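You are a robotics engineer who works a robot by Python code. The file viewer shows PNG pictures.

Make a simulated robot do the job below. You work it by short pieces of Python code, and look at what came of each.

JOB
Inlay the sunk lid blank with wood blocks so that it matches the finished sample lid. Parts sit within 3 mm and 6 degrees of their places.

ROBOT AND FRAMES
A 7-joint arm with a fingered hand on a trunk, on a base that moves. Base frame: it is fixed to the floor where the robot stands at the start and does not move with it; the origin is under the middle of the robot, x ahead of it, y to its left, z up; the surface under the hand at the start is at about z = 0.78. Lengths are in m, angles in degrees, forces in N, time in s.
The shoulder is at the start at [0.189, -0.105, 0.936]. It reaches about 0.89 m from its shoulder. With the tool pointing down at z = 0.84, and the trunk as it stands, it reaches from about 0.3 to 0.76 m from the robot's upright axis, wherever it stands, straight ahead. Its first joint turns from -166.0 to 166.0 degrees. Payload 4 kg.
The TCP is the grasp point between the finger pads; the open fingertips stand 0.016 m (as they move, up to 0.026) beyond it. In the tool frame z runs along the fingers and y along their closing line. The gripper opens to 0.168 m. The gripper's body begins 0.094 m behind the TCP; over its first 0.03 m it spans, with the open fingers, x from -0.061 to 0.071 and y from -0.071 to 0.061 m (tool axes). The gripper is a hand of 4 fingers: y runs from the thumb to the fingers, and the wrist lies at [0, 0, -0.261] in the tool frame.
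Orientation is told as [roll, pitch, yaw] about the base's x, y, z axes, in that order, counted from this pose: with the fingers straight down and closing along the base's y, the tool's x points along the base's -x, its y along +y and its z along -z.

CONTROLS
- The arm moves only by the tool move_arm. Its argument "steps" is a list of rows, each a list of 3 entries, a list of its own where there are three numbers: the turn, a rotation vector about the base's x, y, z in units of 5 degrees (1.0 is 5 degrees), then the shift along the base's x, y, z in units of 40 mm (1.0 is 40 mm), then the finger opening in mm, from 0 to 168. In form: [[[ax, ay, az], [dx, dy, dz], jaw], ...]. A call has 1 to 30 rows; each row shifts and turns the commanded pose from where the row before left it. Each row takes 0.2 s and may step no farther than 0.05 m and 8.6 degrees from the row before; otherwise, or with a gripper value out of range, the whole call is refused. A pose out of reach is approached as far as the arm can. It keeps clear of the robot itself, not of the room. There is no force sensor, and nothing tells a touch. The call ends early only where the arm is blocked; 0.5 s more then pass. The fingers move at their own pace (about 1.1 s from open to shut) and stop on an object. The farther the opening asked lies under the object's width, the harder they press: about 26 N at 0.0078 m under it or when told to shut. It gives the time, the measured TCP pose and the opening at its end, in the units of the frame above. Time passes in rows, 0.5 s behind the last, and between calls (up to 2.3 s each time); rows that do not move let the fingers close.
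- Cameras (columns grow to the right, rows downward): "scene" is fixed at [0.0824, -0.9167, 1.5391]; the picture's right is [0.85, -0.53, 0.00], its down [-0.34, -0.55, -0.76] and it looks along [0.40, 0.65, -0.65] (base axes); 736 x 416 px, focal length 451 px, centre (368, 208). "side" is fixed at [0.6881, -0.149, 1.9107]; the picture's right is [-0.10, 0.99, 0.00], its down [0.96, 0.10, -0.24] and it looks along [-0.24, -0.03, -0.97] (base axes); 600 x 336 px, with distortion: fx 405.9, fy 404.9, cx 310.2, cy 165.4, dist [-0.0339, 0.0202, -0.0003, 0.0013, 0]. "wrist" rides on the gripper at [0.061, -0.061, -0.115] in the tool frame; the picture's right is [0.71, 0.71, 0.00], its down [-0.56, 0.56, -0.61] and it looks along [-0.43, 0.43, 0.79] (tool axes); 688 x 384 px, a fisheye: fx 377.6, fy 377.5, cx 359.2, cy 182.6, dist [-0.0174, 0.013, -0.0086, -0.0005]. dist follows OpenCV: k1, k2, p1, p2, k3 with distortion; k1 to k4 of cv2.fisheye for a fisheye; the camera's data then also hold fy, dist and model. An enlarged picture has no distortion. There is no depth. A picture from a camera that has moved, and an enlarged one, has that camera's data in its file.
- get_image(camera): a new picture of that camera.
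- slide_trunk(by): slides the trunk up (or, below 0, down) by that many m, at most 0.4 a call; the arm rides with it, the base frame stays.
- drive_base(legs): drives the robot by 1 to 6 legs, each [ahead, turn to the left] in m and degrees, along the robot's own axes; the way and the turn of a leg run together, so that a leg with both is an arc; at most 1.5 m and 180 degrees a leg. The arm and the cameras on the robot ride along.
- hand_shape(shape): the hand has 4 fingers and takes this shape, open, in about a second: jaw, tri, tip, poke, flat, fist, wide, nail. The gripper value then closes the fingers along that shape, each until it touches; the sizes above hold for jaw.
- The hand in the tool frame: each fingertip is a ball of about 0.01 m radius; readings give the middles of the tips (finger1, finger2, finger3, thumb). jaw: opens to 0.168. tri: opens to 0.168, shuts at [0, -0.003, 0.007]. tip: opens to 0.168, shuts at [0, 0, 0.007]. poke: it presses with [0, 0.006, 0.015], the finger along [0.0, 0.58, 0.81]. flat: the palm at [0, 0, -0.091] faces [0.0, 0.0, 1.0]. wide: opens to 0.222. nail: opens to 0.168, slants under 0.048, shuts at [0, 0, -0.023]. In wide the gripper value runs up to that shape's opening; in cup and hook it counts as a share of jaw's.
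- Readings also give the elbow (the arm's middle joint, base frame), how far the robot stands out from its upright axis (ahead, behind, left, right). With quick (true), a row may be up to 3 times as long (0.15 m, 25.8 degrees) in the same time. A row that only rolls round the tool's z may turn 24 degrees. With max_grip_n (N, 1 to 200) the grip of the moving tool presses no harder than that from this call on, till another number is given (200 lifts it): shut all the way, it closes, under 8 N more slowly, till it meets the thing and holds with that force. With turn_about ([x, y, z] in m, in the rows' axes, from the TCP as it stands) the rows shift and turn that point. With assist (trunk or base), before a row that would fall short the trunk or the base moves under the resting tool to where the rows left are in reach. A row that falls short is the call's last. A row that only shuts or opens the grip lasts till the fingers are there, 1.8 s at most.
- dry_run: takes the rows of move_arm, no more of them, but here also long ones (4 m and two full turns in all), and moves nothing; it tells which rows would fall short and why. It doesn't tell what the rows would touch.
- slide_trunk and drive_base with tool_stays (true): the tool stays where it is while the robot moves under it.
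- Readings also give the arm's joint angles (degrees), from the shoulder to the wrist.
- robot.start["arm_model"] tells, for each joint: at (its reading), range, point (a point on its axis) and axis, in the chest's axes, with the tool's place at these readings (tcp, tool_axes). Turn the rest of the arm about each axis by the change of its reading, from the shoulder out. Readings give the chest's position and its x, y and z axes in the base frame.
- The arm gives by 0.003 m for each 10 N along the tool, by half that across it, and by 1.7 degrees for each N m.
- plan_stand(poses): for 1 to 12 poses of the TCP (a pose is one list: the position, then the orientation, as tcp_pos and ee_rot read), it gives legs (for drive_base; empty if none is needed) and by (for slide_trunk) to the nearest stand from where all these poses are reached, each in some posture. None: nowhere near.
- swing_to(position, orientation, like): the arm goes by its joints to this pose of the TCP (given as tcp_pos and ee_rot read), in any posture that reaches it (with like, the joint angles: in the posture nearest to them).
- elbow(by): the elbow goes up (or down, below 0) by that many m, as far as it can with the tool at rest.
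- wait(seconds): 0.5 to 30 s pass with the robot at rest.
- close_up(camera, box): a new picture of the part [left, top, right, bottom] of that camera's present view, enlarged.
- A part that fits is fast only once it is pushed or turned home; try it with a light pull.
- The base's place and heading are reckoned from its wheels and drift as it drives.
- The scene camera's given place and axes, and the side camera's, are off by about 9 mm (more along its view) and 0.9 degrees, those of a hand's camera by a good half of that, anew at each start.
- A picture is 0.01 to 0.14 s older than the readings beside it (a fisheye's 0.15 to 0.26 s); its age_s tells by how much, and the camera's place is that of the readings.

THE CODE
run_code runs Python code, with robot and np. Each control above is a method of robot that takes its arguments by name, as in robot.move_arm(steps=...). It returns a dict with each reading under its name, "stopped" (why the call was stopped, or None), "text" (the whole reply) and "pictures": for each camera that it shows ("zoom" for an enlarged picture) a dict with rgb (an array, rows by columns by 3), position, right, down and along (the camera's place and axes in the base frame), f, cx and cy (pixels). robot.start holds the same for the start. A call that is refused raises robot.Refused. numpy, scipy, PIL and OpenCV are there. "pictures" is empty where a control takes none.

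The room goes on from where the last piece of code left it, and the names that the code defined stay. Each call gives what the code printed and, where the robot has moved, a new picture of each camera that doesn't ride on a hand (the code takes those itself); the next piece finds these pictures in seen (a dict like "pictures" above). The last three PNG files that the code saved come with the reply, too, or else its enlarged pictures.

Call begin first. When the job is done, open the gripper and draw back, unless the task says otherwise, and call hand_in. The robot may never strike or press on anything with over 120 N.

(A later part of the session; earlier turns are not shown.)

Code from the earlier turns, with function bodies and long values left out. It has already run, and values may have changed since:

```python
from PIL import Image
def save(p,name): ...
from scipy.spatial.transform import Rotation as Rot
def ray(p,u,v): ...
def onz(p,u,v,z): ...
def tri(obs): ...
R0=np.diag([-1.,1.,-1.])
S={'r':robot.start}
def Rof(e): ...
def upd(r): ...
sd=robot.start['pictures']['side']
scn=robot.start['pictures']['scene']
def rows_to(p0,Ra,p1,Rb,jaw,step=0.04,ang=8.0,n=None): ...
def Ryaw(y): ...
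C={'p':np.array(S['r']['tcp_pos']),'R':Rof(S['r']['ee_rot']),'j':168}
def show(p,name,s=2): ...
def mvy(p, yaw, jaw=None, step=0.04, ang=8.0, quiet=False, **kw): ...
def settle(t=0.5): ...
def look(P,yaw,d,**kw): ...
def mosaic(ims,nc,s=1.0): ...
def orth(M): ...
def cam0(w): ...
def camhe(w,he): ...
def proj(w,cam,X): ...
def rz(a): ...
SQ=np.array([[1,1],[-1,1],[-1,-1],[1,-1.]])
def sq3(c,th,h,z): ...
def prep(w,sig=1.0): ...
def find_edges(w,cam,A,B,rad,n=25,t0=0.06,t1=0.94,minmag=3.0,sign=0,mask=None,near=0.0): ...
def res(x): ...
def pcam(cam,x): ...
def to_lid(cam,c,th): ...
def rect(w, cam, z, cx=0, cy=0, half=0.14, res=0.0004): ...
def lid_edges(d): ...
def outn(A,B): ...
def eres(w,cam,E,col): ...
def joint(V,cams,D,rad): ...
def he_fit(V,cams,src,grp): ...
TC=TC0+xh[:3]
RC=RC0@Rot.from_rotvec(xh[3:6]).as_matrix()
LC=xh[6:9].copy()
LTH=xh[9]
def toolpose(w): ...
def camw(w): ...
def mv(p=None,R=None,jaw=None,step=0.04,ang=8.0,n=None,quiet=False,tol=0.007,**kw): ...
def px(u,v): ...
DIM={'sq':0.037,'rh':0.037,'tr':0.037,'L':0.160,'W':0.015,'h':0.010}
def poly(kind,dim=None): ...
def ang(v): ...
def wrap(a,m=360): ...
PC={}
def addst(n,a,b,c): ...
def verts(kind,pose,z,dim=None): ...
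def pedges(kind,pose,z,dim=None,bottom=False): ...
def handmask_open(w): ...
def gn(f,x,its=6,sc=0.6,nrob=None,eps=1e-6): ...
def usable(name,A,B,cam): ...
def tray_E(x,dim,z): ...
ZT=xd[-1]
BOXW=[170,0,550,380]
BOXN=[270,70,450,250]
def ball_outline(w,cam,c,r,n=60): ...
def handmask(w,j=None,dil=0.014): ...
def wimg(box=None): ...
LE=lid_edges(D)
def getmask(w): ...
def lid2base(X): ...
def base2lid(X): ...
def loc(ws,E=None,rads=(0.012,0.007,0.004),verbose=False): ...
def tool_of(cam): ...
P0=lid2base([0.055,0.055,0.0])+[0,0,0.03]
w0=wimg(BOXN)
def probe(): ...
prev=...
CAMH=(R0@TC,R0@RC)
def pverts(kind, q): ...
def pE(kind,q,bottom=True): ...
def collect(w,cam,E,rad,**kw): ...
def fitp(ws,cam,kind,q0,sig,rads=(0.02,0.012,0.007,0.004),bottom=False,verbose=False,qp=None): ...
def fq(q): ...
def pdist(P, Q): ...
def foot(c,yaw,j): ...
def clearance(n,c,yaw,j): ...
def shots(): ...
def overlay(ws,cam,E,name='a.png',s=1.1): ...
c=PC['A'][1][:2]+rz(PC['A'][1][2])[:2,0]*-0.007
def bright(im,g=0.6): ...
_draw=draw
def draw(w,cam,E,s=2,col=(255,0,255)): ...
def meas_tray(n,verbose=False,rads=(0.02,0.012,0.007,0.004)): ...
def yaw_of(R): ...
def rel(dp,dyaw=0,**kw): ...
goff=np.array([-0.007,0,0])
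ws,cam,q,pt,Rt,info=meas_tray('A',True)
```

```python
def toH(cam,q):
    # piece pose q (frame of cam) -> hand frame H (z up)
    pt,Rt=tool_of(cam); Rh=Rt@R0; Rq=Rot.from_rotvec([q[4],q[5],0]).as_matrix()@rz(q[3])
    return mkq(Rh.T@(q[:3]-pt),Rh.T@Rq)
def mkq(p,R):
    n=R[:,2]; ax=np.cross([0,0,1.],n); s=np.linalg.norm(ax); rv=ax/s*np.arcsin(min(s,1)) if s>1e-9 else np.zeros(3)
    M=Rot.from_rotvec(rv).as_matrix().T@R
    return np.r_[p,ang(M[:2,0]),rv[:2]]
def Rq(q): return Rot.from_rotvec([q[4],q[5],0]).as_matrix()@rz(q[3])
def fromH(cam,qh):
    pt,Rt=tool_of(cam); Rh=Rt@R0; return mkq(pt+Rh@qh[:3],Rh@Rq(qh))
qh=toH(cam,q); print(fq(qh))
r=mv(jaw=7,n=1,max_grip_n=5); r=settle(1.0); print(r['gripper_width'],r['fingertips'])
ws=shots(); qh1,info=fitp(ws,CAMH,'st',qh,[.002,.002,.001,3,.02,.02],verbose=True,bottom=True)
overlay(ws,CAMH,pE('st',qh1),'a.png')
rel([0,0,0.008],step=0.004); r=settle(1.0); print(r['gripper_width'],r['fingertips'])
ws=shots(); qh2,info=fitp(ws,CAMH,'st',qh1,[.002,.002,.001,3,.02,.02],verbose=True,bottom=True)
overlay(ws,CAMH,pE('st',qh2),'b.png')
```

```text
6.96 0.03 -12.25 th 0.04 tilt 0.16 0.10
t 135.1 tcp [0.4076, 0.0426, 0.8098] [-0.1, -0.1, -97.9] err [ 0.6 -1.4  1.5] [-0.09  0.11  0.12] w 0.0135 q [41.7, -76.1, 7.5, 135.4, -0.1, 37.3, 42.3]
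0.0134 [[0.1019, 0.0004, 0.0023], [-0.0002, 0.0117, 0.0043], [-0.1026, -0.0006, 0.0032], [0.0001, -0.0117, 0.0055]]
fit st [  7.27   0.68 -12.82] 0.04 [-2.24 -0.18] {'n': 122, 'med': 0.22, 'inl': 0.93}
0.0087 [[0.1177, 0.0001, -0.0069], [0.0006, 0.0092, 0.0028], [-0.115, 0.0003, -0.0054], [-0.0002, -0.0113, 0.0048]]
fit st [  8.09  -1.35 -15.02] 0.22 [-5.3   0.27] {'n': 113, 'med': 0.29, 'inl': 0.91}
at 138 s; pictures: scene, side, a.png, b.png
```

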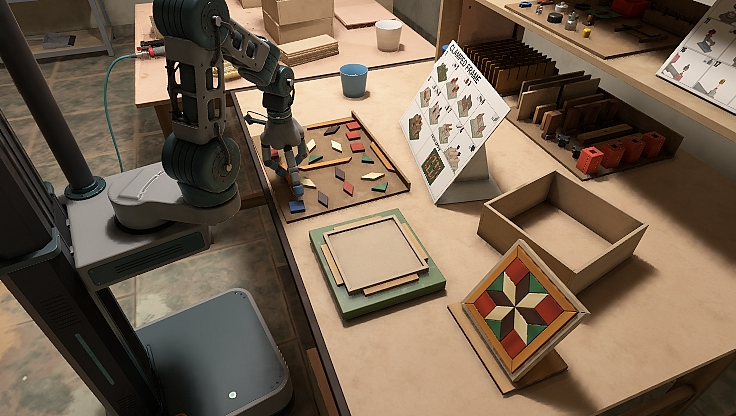

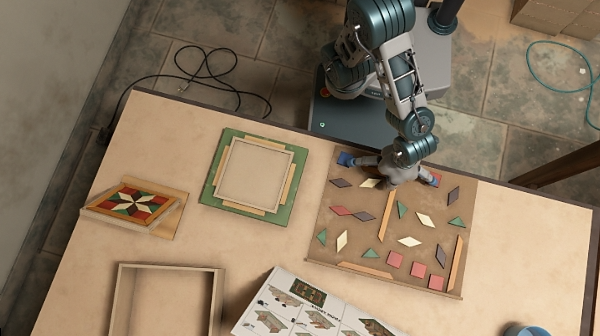

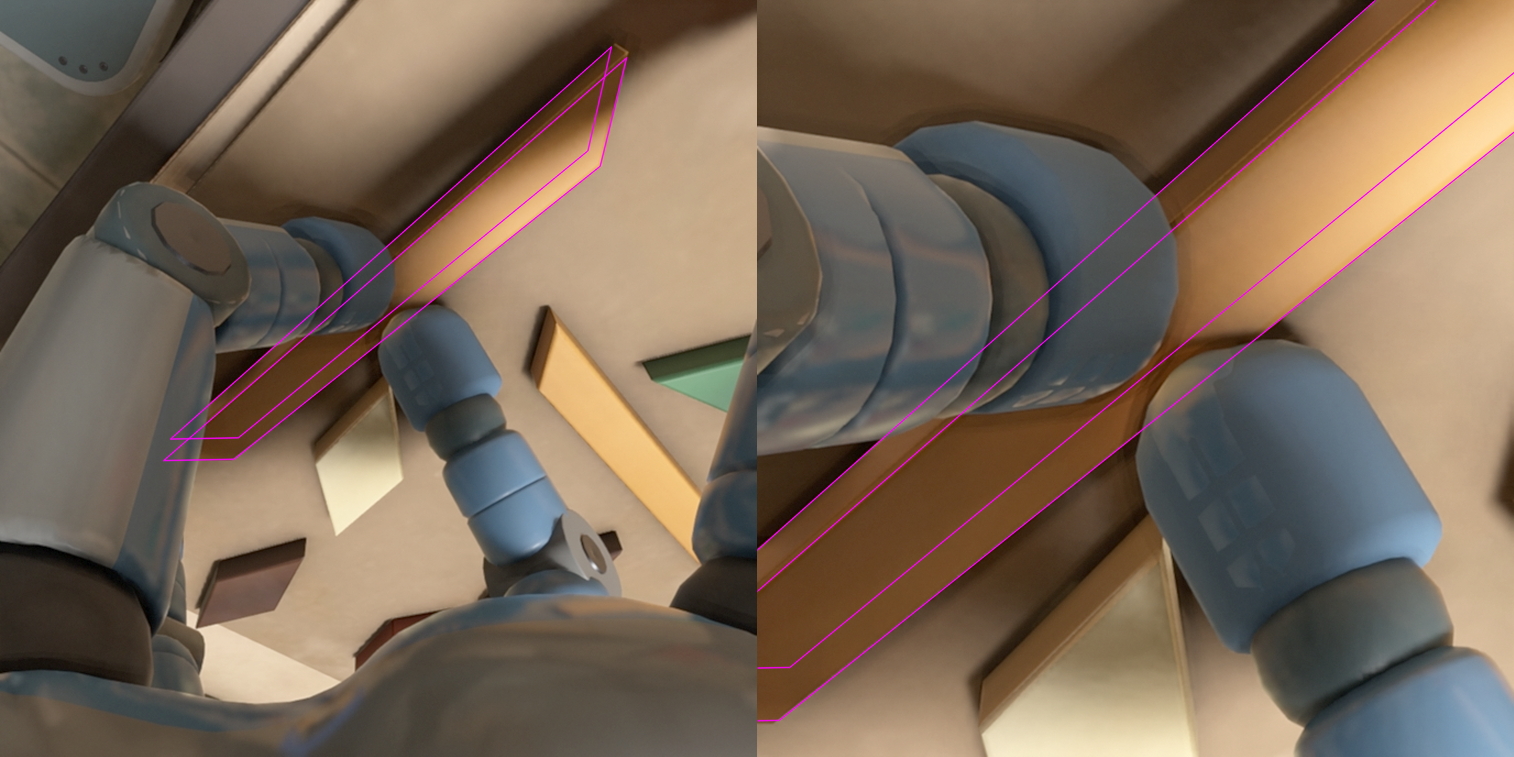

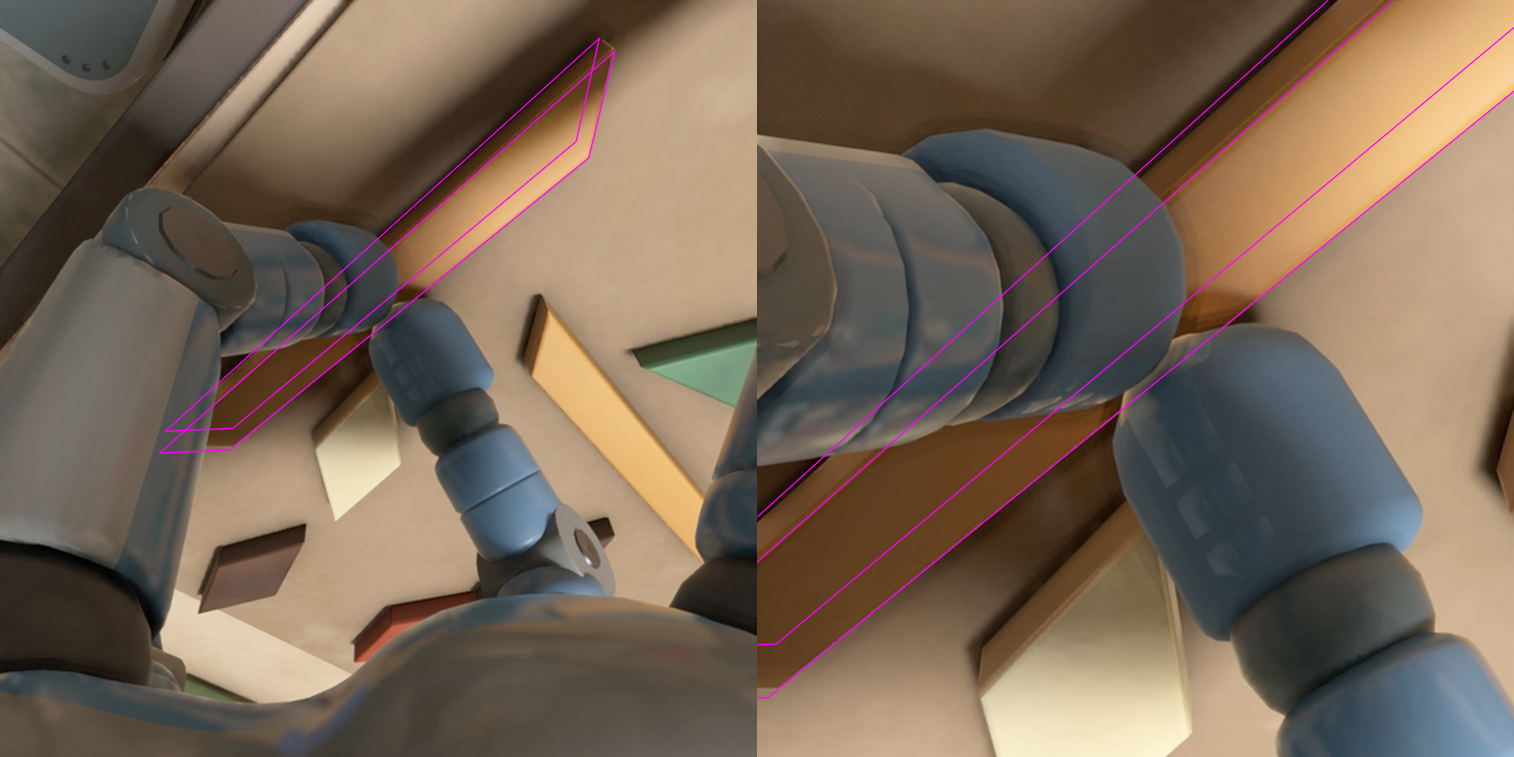

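```python
mv(jaw=24,n=2,quiet=True); r=settle(); print(r['gripper_width'],r['fingertips'])
def approach(n,goff,hs,dyaw=0,verbose=True):
    for h in hs:
        ws,cam,q,pt,Rt,info=meas_tray(n)
        PC[n][1]=np.array([q[0],q[1],q[3]])
        tgt=q[:3]+rz(q[3])@np.array(goff)+[0,0,h]
        if verbose: print('tool in piece',(rz(q[3]).T@(pt-q[:3])*1000).round(2),round(wrap(yaw_of(Rt)-q[3]-dyaw),2),'cmd err',((pt-C['p'])*1000).round(1),info)
        rel(tgt-pt,wrap(q[3]+dyaw-yaw_of(Rt)),step=0.006); settle()
    ws,cam,q,pt,Rt,info=meas_tray(n); print('final tool in piece',(rz(q[3]).T@(pt-q[:3])*1000).round(2),round(wrap(yaw_of(Rt)-q[3]-dyaw),2),'cmd err',((pt-C['p'])*1000).round(1),fq(q),info)
    return ws,cam,q
ws,cam,q=approach('A',goff,(0.012,0.009))
qh=toH(cam,q); print(fq(qh))
for j in (19,16,13):
    r=mv(jaw=j,n=1,quiet=True); print(j,r['time_s'],r['gripper_width'],r['fingertips']); r=settle(1.0); print('  ',r['gripper_width'],r['fingertips'],r['tcp_pos'])
ws=shots(); qh1,info=fitp(ws,CAMH,'st',qh,[.002,.002,.001,3,.02,.02],verbose=True,bottom=True)
overlay(ws,CAMH,pE('st',qh1),'a.png')
```

```text
0.0236 [[0.1242, 0.0006, -0.0127], [0.0001, 0.0211, 0.0065], [-0.1243, 0.0002, -0.0113], [0.001, -0.0211, 0.0073]]
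tool in piece [-8.08 -0.37 19.32] 0.02 cmd err [ 0.1 -0.2 -0.1] {'n': 140, 'med': 0.3847351624944847, 'inl': 0.7642857142857142}
tool in piece [-7.55 -0.92 12.76] 0.01 cmd err [0.1 0.4 0.8] {'n': 149, 'med': 0.29410952881233154, 'inl': 0.738255033557047}
final tool in piece [-7.08  0.34  9.31] -0.1 cmd err [0.3 0.6 1.7] 407.09 35.88 797.54 th -97.78 tilt -0.00 0.00 {'n': 150, 'med': 0.36517167096795977, 'inl': 0.6333333333333333}
7.05 -0.28 -9.33 th 0.10 tilt 0.27 0.17
19 142.5 0.0222 [[0.1157, 0.0001, -0.0059], [0.0006, 0.0134, 0.0032], [-0.1158, -0.0005, -0.0055], [0.0, -0.0169, 0.0047]]
   0.0187 [[0.1075, -0.0001, -0.0009], [0.0, 0.0135, 0.005], [-0.1081, 0.0, -0.0013], [0.0, -0.0169, 0.0047]] [0.4077, 0.0425, 0.8063]
16 144.2 0.0195 [[0.1075, -0.0001, -0.0009], [-0.0004, 0.0138, 0.0044], [-0.1072, -0.0004, -0.0007], [-0.0002, -0.0154, 0.005]]
   0.0186 [[0.1075, -0.0001, -0.0009], [-0.0008, 0.014, 0.0053], [-0.1027, -0.0003, 0.0023], [-0.0002, -0.0154, 0.005]] [0.4078, 0.0427, 0.8062]
13 145.6 0.0186 [[0.1075, -0.0001, -0.0009], [-0.0008, 0.014, 0.0053], [-0.1027, -0.0003, 0.0023], [-0.0002, -0.0154, 0.005]]
   0.0186 [[0.1075, -0.0001, -0.0009], [-0.0008, 0.014, 0.0053], [-0.1027, -0.0003, 0.0023], [-0.0002, -0.0154, 0.005]] [0.4078, 0.0427, 0.8062]
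fit st [ 7.27 -0.1  -9.94] 0.31 [-1.76 -0.08] {'n': 131, 'med': 0.19, 'inl': 0.92}
at 147 s; pictures: scene, side, a.png
```

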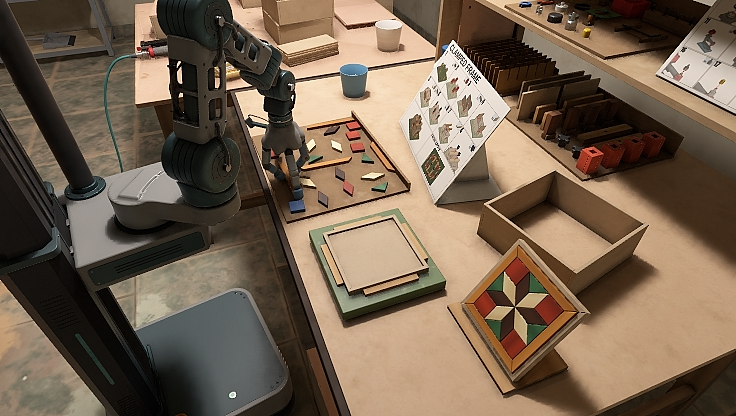

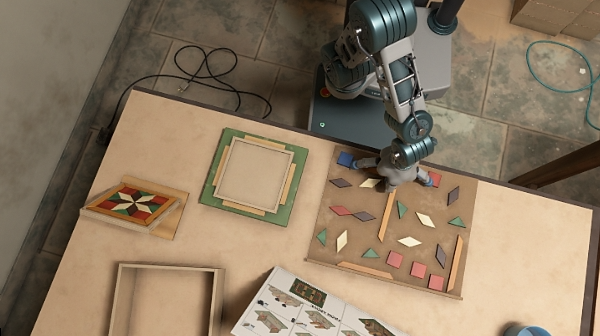

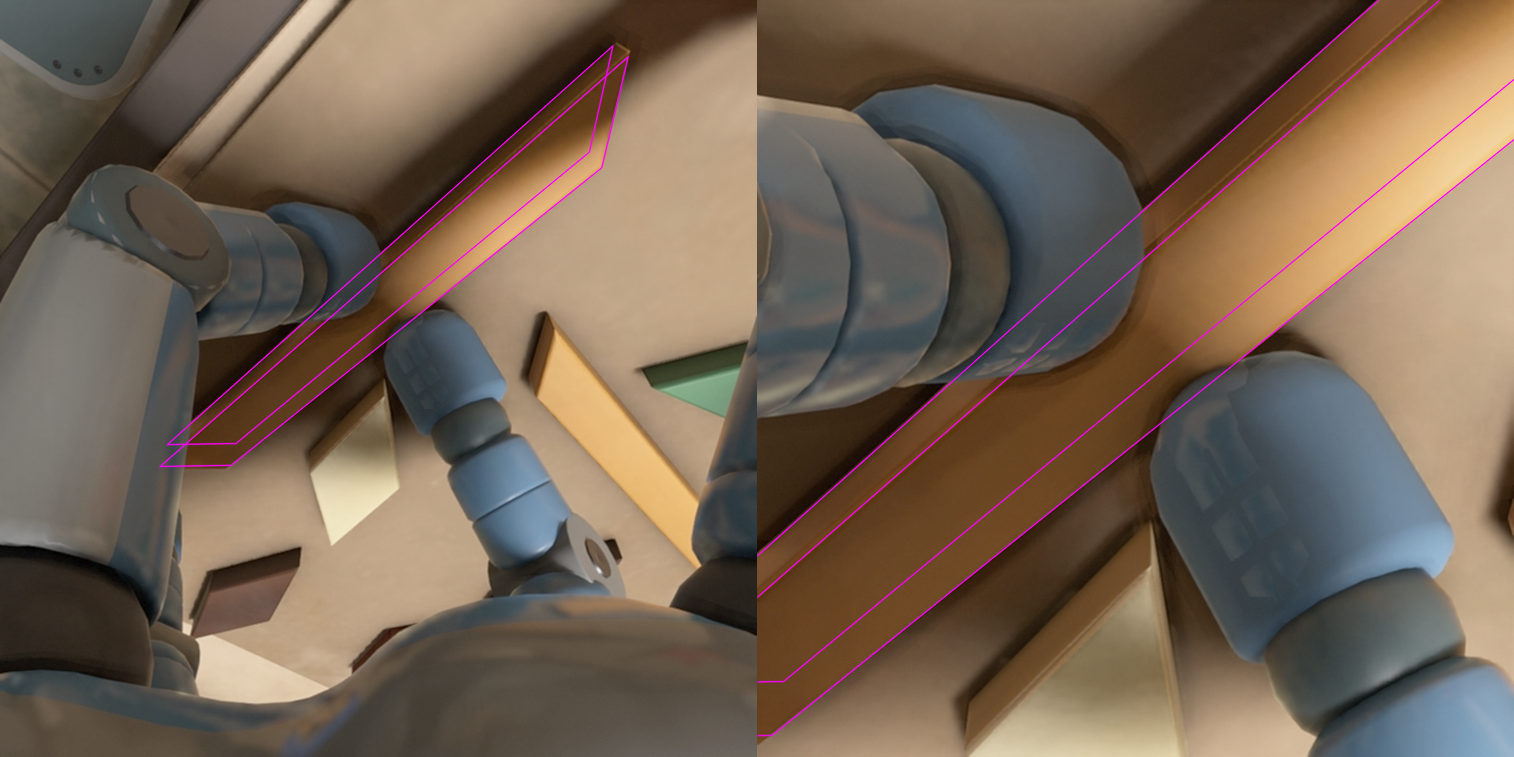

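```python
for dz in (0.008,0.012):
    rel([0,0,dz],step=0.004); r=settle(1.0); print(r['gripper_width'],r['fingertips'],r['tcp_pos'])
    ws=shots(); qh2,info=fitp(ws,CAMH,'st',qh1,[.002,.002,.002,3,.02,.02],verbose=True,bottom=True)
overlay(ws,CAMH,pE('st',qh2),'a.png')
def scene_at(P,half=30,name='b.png',s=2,camera='scene'):
    p=scn if camera=='scene' else sd
    uv=proj(p,cam0(p),np.array(P))[0]; H,W=p['rgb'].shape[:2]; hw=half*W/H
    box=[int(max(0,uv[0]-hw)),int(max(0,uv[1]-half)),int(min(W,uv[0]+hw)),int(min(H,uv[1]+half))]
    z=robot.close_up(camera=camera,box=box)['pictures']['zoom']
    if name: show(bright(z['rgb'],0.75),name,s)
    return z
z=scene_at(C['p']-[0,0,0.01],40)
```

```text
0.0126 [[0.1235, 0.0001, -0.0136], [0.0005, 0.0149, 0.0058], [-0.1227, 0.0001, -0.012], [0.0008, -0.0157, 0.0073]] [0.4081, 0.0428, 0.8126]
fit st [  6.75  -1.07 -14.62] 0.4 [-3.37  0.49] {'n': 122, 'med': 0.18, 'inl': 0.99}
0.0136 [[0.1235, 0.0001, -0.0136], [-0.0005, 0.0161, 0.0061], [-0.1227, 0.0001, -0.012], [0.0008, -0.0157, 0.0073]] [0.4087, 0.043, 0.8247]
fit st [ 7.26  0.12 -9.62] 1.25 [-1.68 -0.08] {'n': 19, 'med': 1.08, 'inl': 0.37}
at 151 s; pictures: scene, side, a.png, b.png
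```

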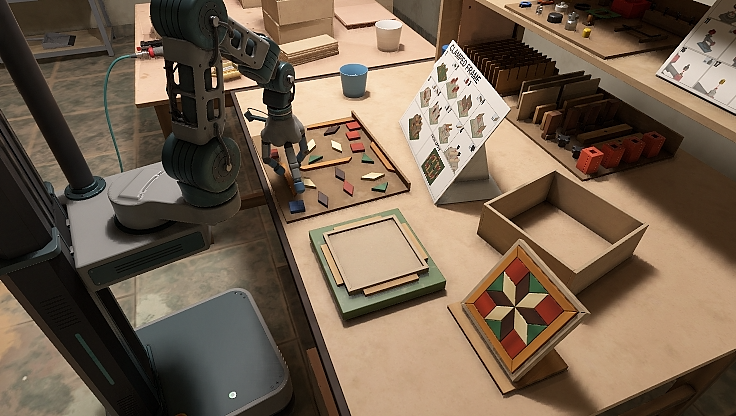

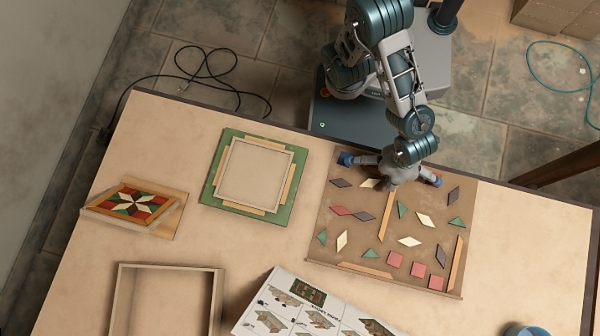

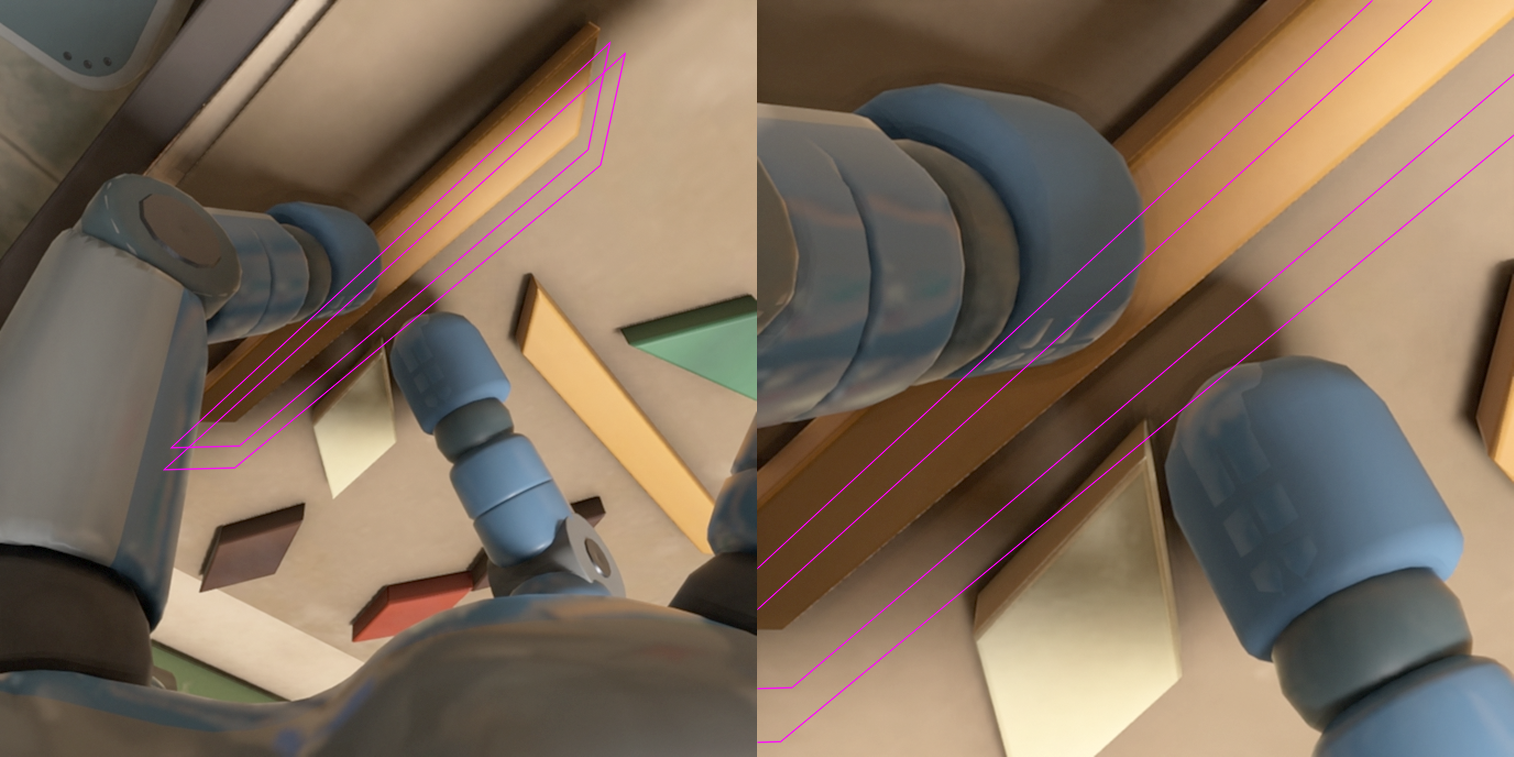

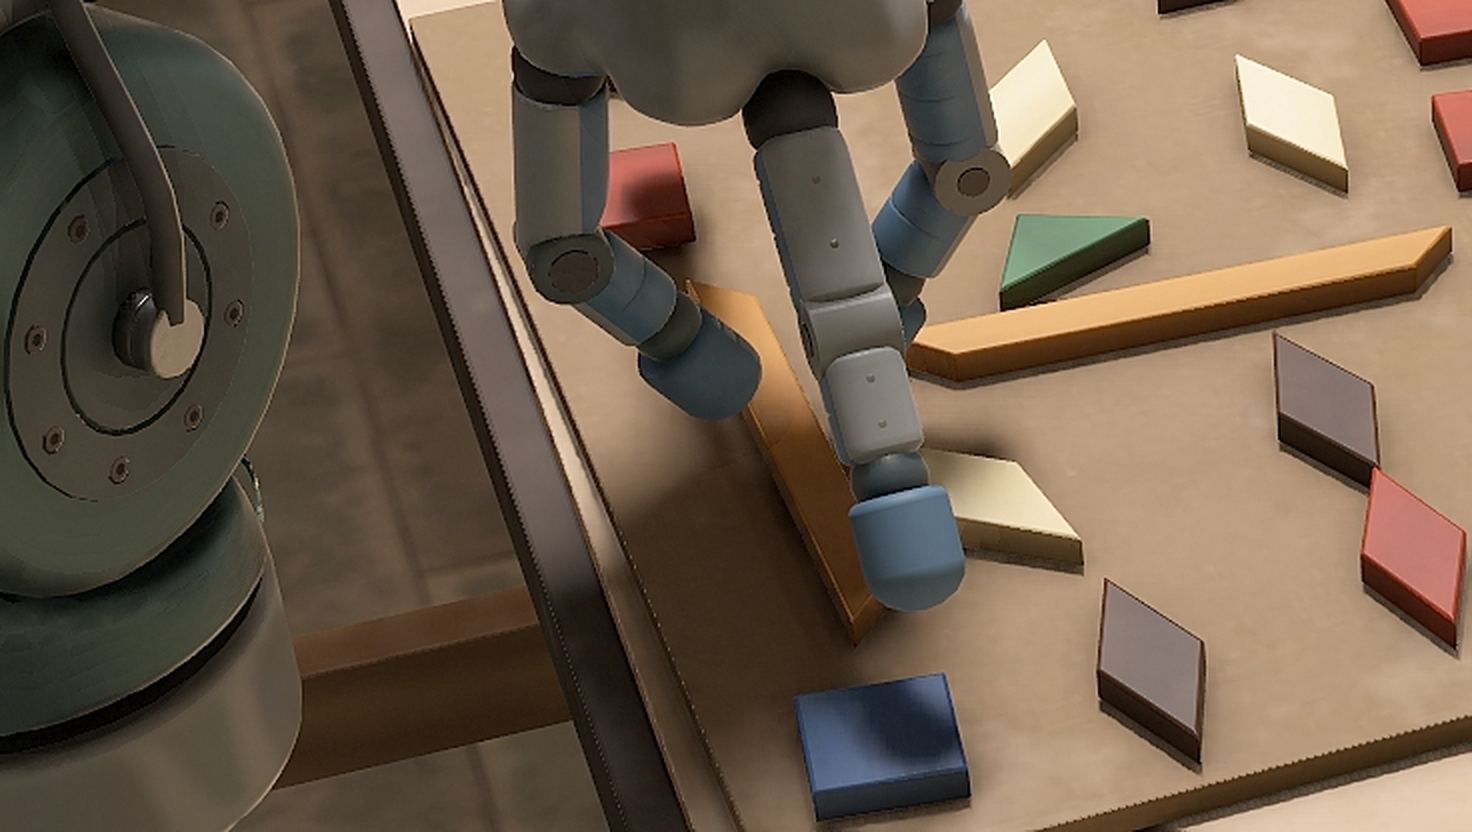

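```python
mv(jaw=24,n=2,quiet=True); r=settle()
ws,cam,q=approach('A',goff,(0.013,0.0085))
qh=toH(cam,q); print(fq(qh))
r=mv(jaw=0,n=1,quiet=True,max_grip_n=5); print(r['time_s'],r['gripper_width'],r['fingertips'],r['tcp_pos'])
r=settle(0.5); print('  ',r['gripper_width'],r['fingertips'],r['tcp_pos'])
ws=shots(); qh1,info=fitp(ws,CAMH,'st',qh,[.002,.002,.001,3,.02,.02],verbose=True,bottom=True)
overlay(ws,CAMH,pE('st',qh1),'a.png')
rel([0,0,0.016],step=0.008); r=settle(1.0); print(r['gripper_width'],r['fingertips'],r['tcp_pos'])
ws=shots(); qh2,info=fitp(ws,CAMH,'st',qh1,[.002,.002,.002,3,.02,.02],verbose=True,bottom=True)
overlay(ws,CAMH,pE('st',qh2),'b.png')
z=scene_at(C['p']-[0,0,0.01],40,'c.png',1.5)
```

```text
tool in piece [-7.06  1.72 27.79] -0.2 cmd err [ 0.9  1.  -0.5] {'n': 135, 'med': 0.42176505173311724, 'inl': 0.7555555555555555}
tool in piece [-5.71 -0.68 13.75] -0.14 cmd err [ 0.5  0.6 -0. ] {'n': 145, 'med': 0.2949267213011846, 'inl': 0.7379310344827587}
final tool in piece [-6.85 -0.86 10.77] -0.16 cmd err [-0.3 -0.4  1.9] 406.86 36.25 796.23 th -97.78 tilt 0.00 0.00 {'n': 147, 'med': 0.3515256977591324, 'inl': 0.7414965986394558}
6.83 0.91 -10.78 th 0.16 tilt 0.14 0.09
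155.4 0.0097 [[0.1224, -0.0005, -0.0117], [-0.0006, 0.0159, 0.007], [-0.1227, 0.0001, -0.012], [0.0001, -0.015, 0.0071]] [0.4055, 0.0434, 0.8077]
   0.0118 [[0.1134, -0.0002, -0.0041], [0.0001, 0.0143, 0.0061], [-0.1131, -0.0003, -0.0041], [0.0001, -0.0136, 0.0069]] [0.406, 0.044, 0.8059]
fit st [  7.54   1.96 -11.6 ] 0.56 [-1.06  0.78] {'n': 116, 'med': 0.16, 'inl': 0.99}
0.0117 [[0.103, -0.0003, 0.0027], [0.0001, 0.0143, 0.0061], [-0.1024, -0.0004, 0.003], [0.0001, -0.0136, 0.0069]] [0.4069, 0.0454, 0.8205]
fit st [  7.68   1.32 -10.47] -0.47 [-1.69 -0.29] {'n': 117, 'med': 0.23, 'inl': 0.74}
at 158 s; pictures: scene, side, a.png, b.png, c.png
```

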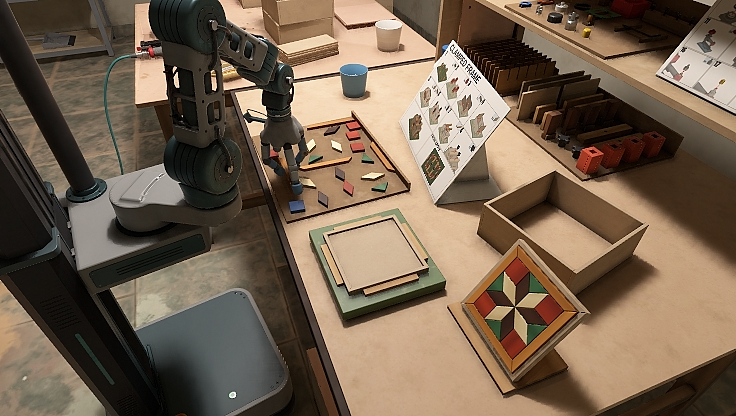

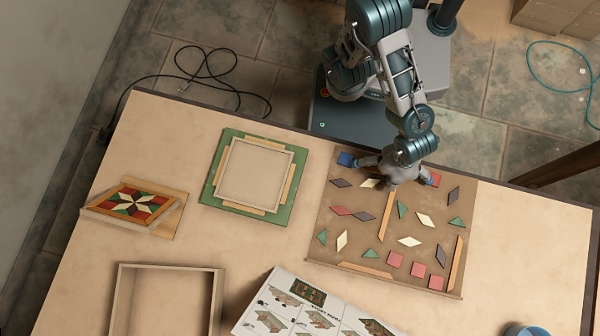

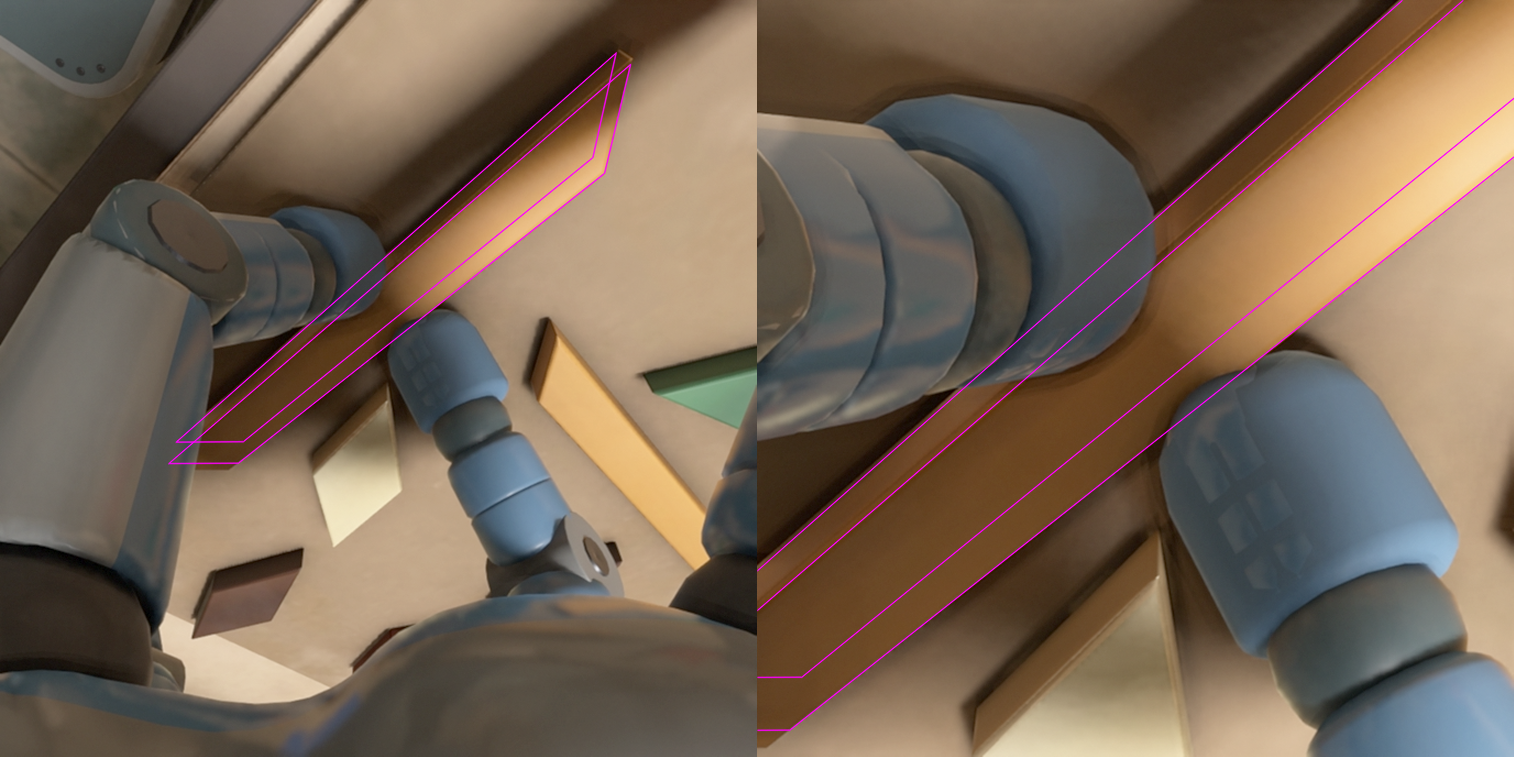

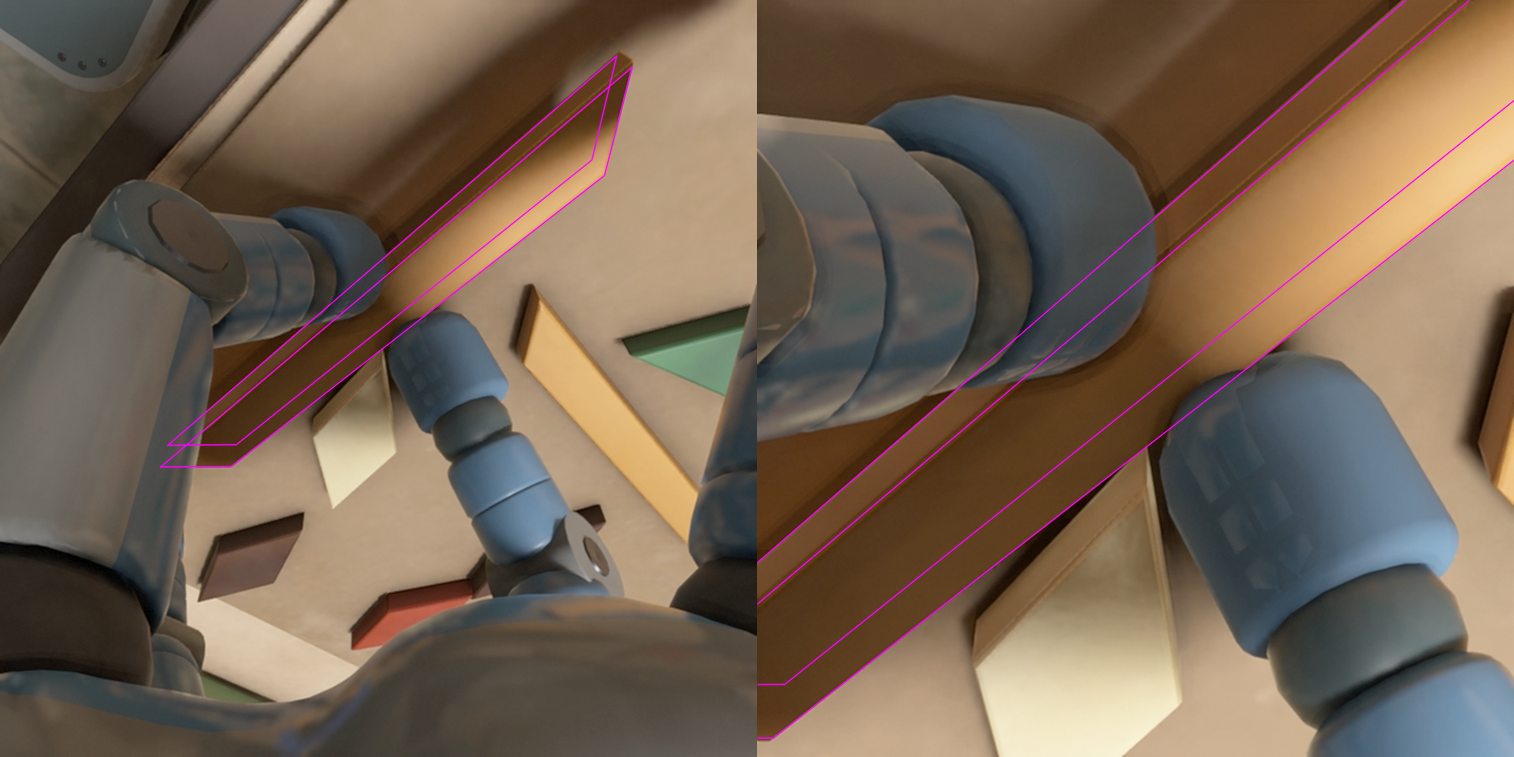

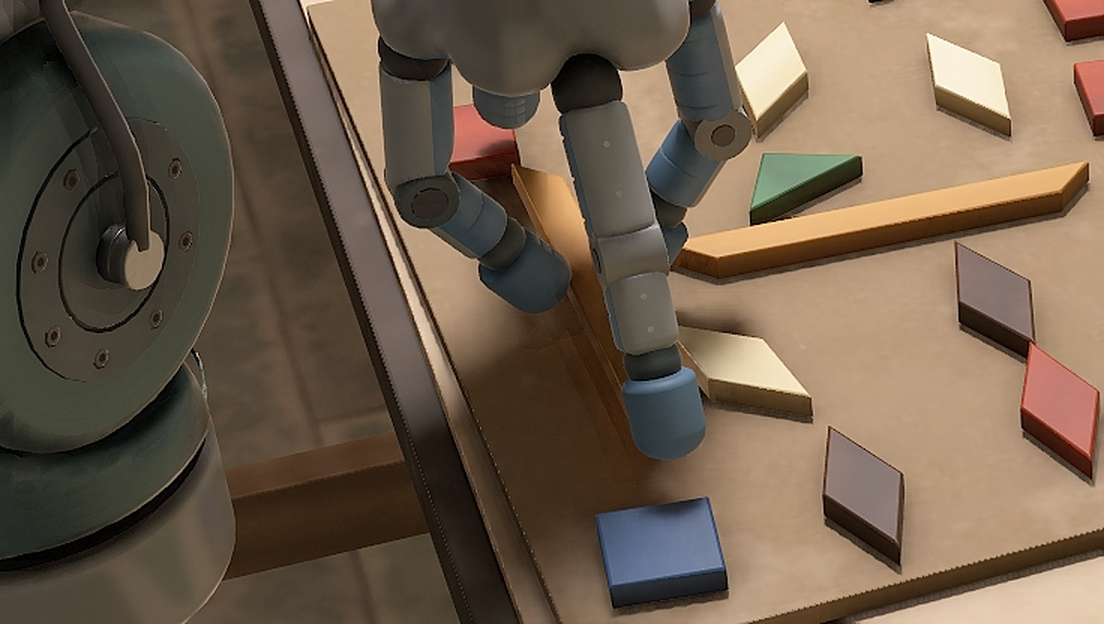

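```python
def prism_planes(top,bot):
    n=len(top); up=top[0]-bot[0]; up/=np.linalg.norm(up); N=[up,-up]; d=[up@top[0],-up@bot[0]]
    for j in range(n):
        m=np.cross(top[(j+1)%n]-top[j],up); m/=np.linalg.norm(m); N.append(m); d.append(m@top[j])
    return np.array(N),np.array(d)
def blocked(X,o,pl,grow):
    N,d=pl; a=X@N.T-(d+grow); b=(o-X)@N.T
    with np.errstate(divide='ignore',invalid='ignore'): t=-a/b
    t0=np.where(b<0,t,-np.inf).max(1); t1=np.where(b>0,t,np.inf).min(1)
    return np.maximum(t0,0)<np.minimum(t1,1)
def collect(w,cam,E,rad,occ=(),t0=0.06,t1=0.94,signs=None,**kw):
    out=[]
    for i,(name,A,B) in enumerate(E):
        if not usable(name,A,B,cam): continue
        if min((A-cam[0])@cam[1][:,2],(B-cam[0])@cam[1][:,2])<0.02: continue
        L=np.linalg.norm(B-A); n=5 if name=='cend' else int(np.clip(L/0.003,6,40))
        r=min(rad,max(2.5,0.0045*w['f']*0.15/np.linalg.norm((A+B)/2-cam[0]))) if name in('in','floor') else rad
        e=find_edges(w,cam,A,B,r,n=n,near=1.0,t0=t0,t1=t1,sign=0 if signs is None else signs[i],**kw)
        if e is None: continue
        X=A+(B-A)*e[0][:,None]; ok=np.ones(len(X),bool)
        for pl,grow in occ: ok&=~blocked(X,cam[0],pl,grow)
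        if ok.sum()>=2: out.append((i,e[0][ok],e[1][ok],e[2],e[3][ok]))
    return out
def fixed_shot(camera):
    box={'scene':[312,203,444,303],'side':[205,128,305,218]}[camera]
    w=dict(robot.close_up(camera=camera,box=box)['pictures']['zoom']); w['mask']=None; w['jaw']=0; return w
FC={}
def calib_fixed(camera,init):
    w=fixed_shot(camera); cam=to_lid(cam0(w),LC,LTH)
    # coarse: shift/turn by grid search on the gradient image
    g=prep(w,1.5); gm=np.linalg.norm(np.stack(np.gradient(g,axis=(0,1)),-1).reshape(*g.shape[:2],-1),axis=2)
    X=np.concatenate([A+(B-A)*np.linspace(0.05,0.95,15)[:,None] for nme,A,B in LE if nme in('out','in','cleat','board')])
    P=proj(w,cam,X); c=P.mean(0); best=(-1,)
    for a in np.arange(-1.5,1.6,0.5):
      for sc in (0.985,1,1.015):
        Q=(P-c)@rz(a)[:2,:2].T*sc+c
        for du in range(-60,61,2):
            dv=np.arange(-60,61,2); u=np.clip(np.round(Q[:,0]+du).astype(int),0,gm.shape[1]-1); v=np.clip(np.round(Q[:,1][None]+dv[:,None]).astype(int),0,gm.shape[0]-1)
            s=np.minimum(gm[v,u[None]],25).sum(1); k=s.argmax()
            if s[k]>best[0]: best=(s[k],Q+[du,dv[k]])
    f=lambda x:np.r_[(proj(w,pcam(cam,x),X)-best[1]).ravel(),x/np.array([.009]*3+[.015]*3)*3]
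    x,_,_=gn(f,np.zeros(6),sc=100)
    for rad in (5,3,2.5,2.5):
        col=collect(w,pcam(cam,x),LE,rad); n=sum(len(e[1]) for e in col)
        x,r,H=gn(lambda x:np.r_[eres(w,pcam(cam,x),LE,col),x/np.array([.009]*3+[.015]*3)],x,sc=rad/4,nrob=n)
    print(camera,w['f'],n,np.median(abs(r[:n])),(x*1000).round(1)); FC[camera]=pcam(cam,x); return w
wa=calib_fixed('scene',None); wb=calib_fixed('side',None)
Image.fromarray(draw(wa,FC['scene'],LE,2)).save('a.png'); Image.fromarray(draw(wb,FC['side'],LE,2.4)).save('b.png')
```

```text
scene 1875.2 394 0.3350601838110646 [  0.1  -1.   -3.3 -10.4  -7.3 -12.4]
side 1488.2 257 0.1419251123088273 [ 3.1 -5.3 -2.3 -0.6 -6.4  4.5]
at 158 s; pictures: a.png, b.png
```

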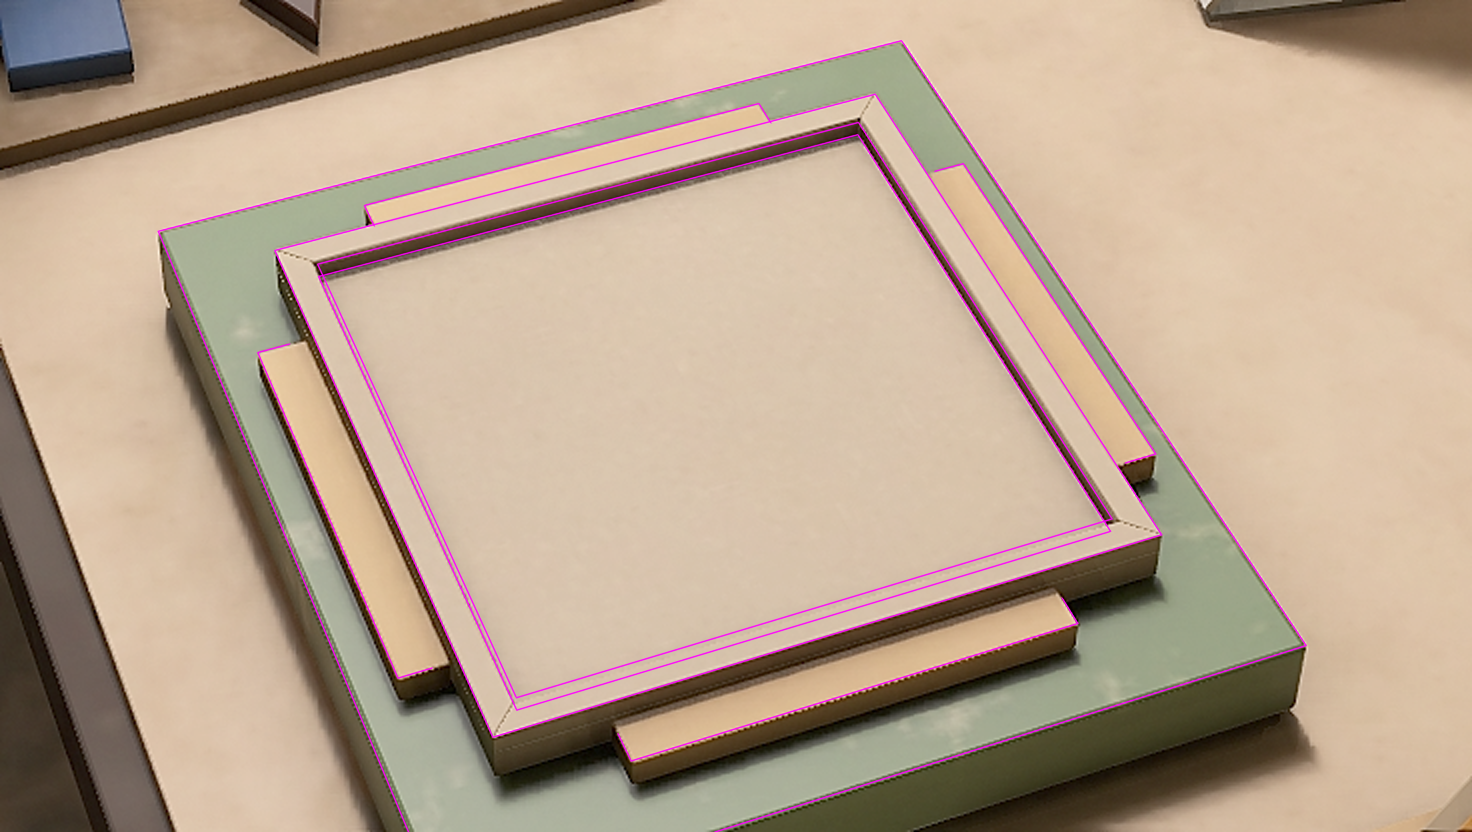

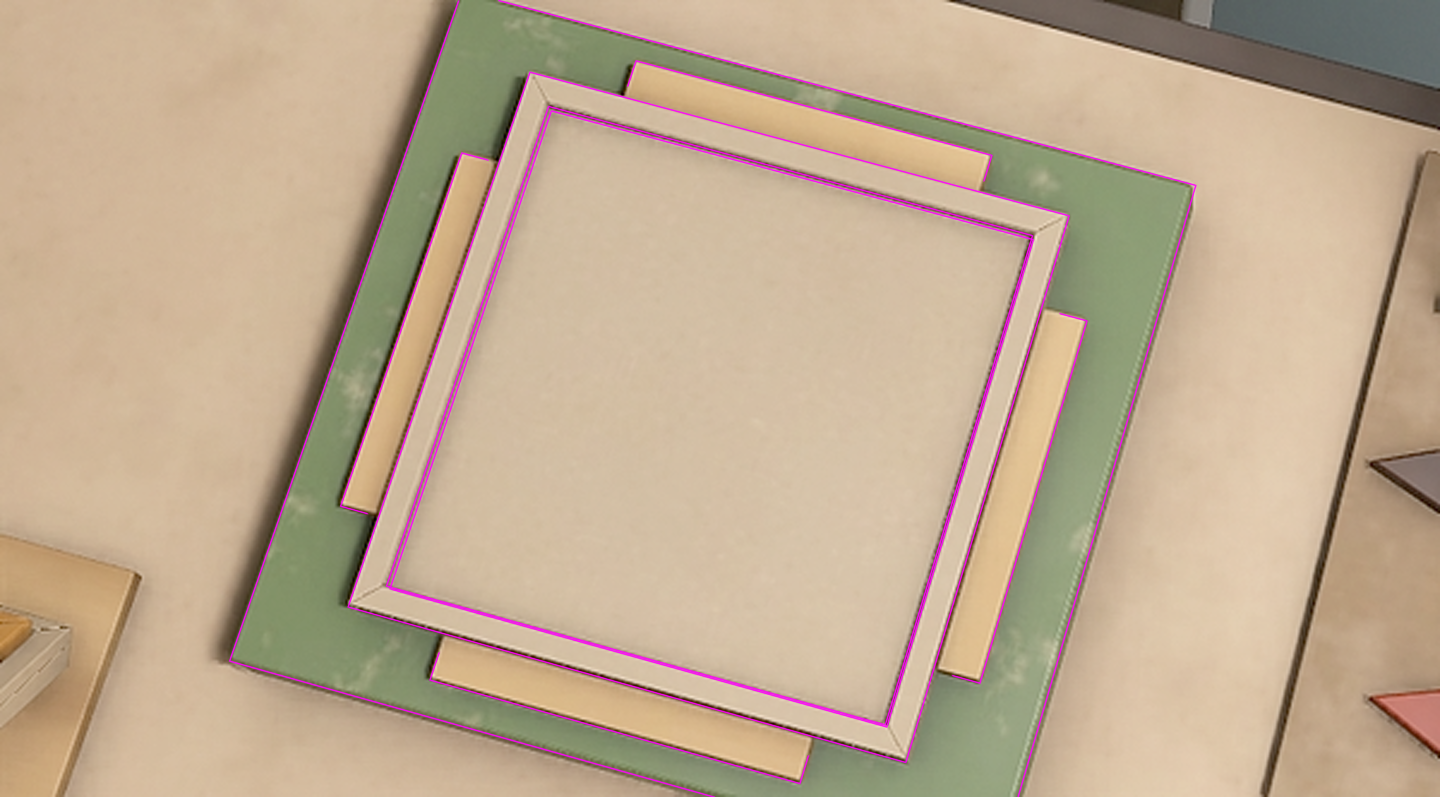

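```python
ZF=-0.0049; ZP=ZF+0.009   # floor and seated block top, lid frame
PL={}   # placed: name -> [kind,q]
def occs(extra=(),grow=0.0006,skip=None):
    o=[(prism_planes(*pverts(k,q)),grow) for n,(k,q) in PL.items() if n!=skip]
    return o+[(prism_planes(*pverts(k,q)),0.002) for k,q in extra]
LIDBOX=prism_planes(np.c_[SQ*0.0903,np.zeros(4)],np.c_[SQ*0.0903,np.full(4,-0.015)])
def loc(ws,held=None,rads=(0.012,0.007,0.004),verbose=False,use_placed=True,skip=None):
    cam=to_lid(camw(ws[0]),LC,LTH); x=np.zeros(6)
    E1=[e for e in LE if e[0] in('out','in','floor')]; E2=[e for e in LE if e[0] not in('out','in','floor')]
    for rr in rads:
        c=pcam(cam,x); ex=[(held[0],fromH(c,held[1]))] if held else []
        oc=occs(ex); groups=[(E1,oc,None),(E2,oc+[(LIDBOX,0.0006)],None)]
        if use_placed:
            for n,(k,q) in PL.items():
                if n!=skip and n in GOOD: groups.append((pE(k,q,False),occs(ex,-0.0004,n),None))
        cols=[(w,E,collect(w,c,E,max(2.5,rr*w['f']),occ=o,mask=getmask(w))) for w in ws for E,o,sg in groups]; n=sum(len(e[1]) for _,_,cl in cols for e in cl)
        f=lambda x:np.concatenate([eres(w,pcam(cam,x),E,cl)*553/w['f'] for w,E,cl in cols if cl]+[x/np.array([.0007]*3+[.0015]*3)*0.7])
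        x,r,H=gn(f,x,its=4,sc=rr*553/4,nrob=n)
    if verbose: print('loc n',n,'med',np.median(abs(r[:n])).round(2),'dx',(x*1000).round(2))
    return pcam(cam,x)
GOOD=set()
HELD={'n':'A','k':'st','q':np.array([0.0070,0.0003,-0.0090,-0.3,0,0])}
def meas_held(verbose=True,sig=(.001,.0004,.0006,1.5,.01,.01)):
    ws=shots(); k=HELD['k']
    qh,info=fitp(ws,CAMH,k,HELD.get('last',HELD['q']),sig,rads=(0.012,0.007,0.004),qp=HELD['q'],bottom=True); HELD['last']=qh
    cam=loc(ws,held=(k,qh),verbose=verbose); q=fromH(cam,qh)
    if verbose: print(' in hand',fq(qh),{a:round(b,2) for a,b in info.items()},'| in lid',fq(q),'| w',S['r']['gripper_width'])
    return ws,cam,q
def tcp_for(tq,qh):
    # vertical-tool TCP position (base) and yaw that put the held piece at lid pose tq=(x,y,z,theta)
    yaw=tq[3]+LTH-qh[3]; return lid2base(tq[:3])-rz(yaw)@qh[:3],yaw
tq=np.array([-0.0727,0,ZP+0.022,-90])
p,yaw=tcp_for(tq,HELD['q'])
mvy([C['p'][0],C['p'][1],0.87],C['yaw'],step=0.012,quiet=True)
mvy([p[0],p[1],0.87],yaw,step=0.025); mvy(p,yaw,step=0.008); settle()
ws,cam,q=meas_held()
overlay(ws,cam,LE+pE('st',q))
wa=fixed_shot('scene'); Image.fromarray(draw(wa,FC['scene'],pE('st',q),2)).save('b.png')
```

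```text
t 162.6 tcp [0.3782, -0.3171, 0.8705] [-0.2, -0.2, -99.4] err [-2.3 -2.1  0.5] [-0.16  0.23  0.06] w 0.0096 q [77.1, -48.5, 7.5, 118.9, 0.3, 53.8, -19.4]
t 163.7 tcp [0.3775, -0.3154, 0.8564] [-0.2, -0.3, -99.4] err [-3.  -0.4 -0.2] [-0.26  0.25  0.06] w 0.0 q [77.0, -48.7, 8.7, 120.3, 0.4, 51.1, -19.3]
loc n 165 med 0.19 dx [-0.49  0.28  0.32  2.66  0.96  0.16]
 in hand 7.00 0.05 -9.24 th 0.10 tilt 0.03 -0.02 {'n': 5, 'med': 0.5, 'inl': 0.6} | in lid -75.83 -1.05 26.17 th -89.52 tilt -0.15 0.21 | w 0.0
at 164 s; pictures: scene, side, a.png, b.png
```

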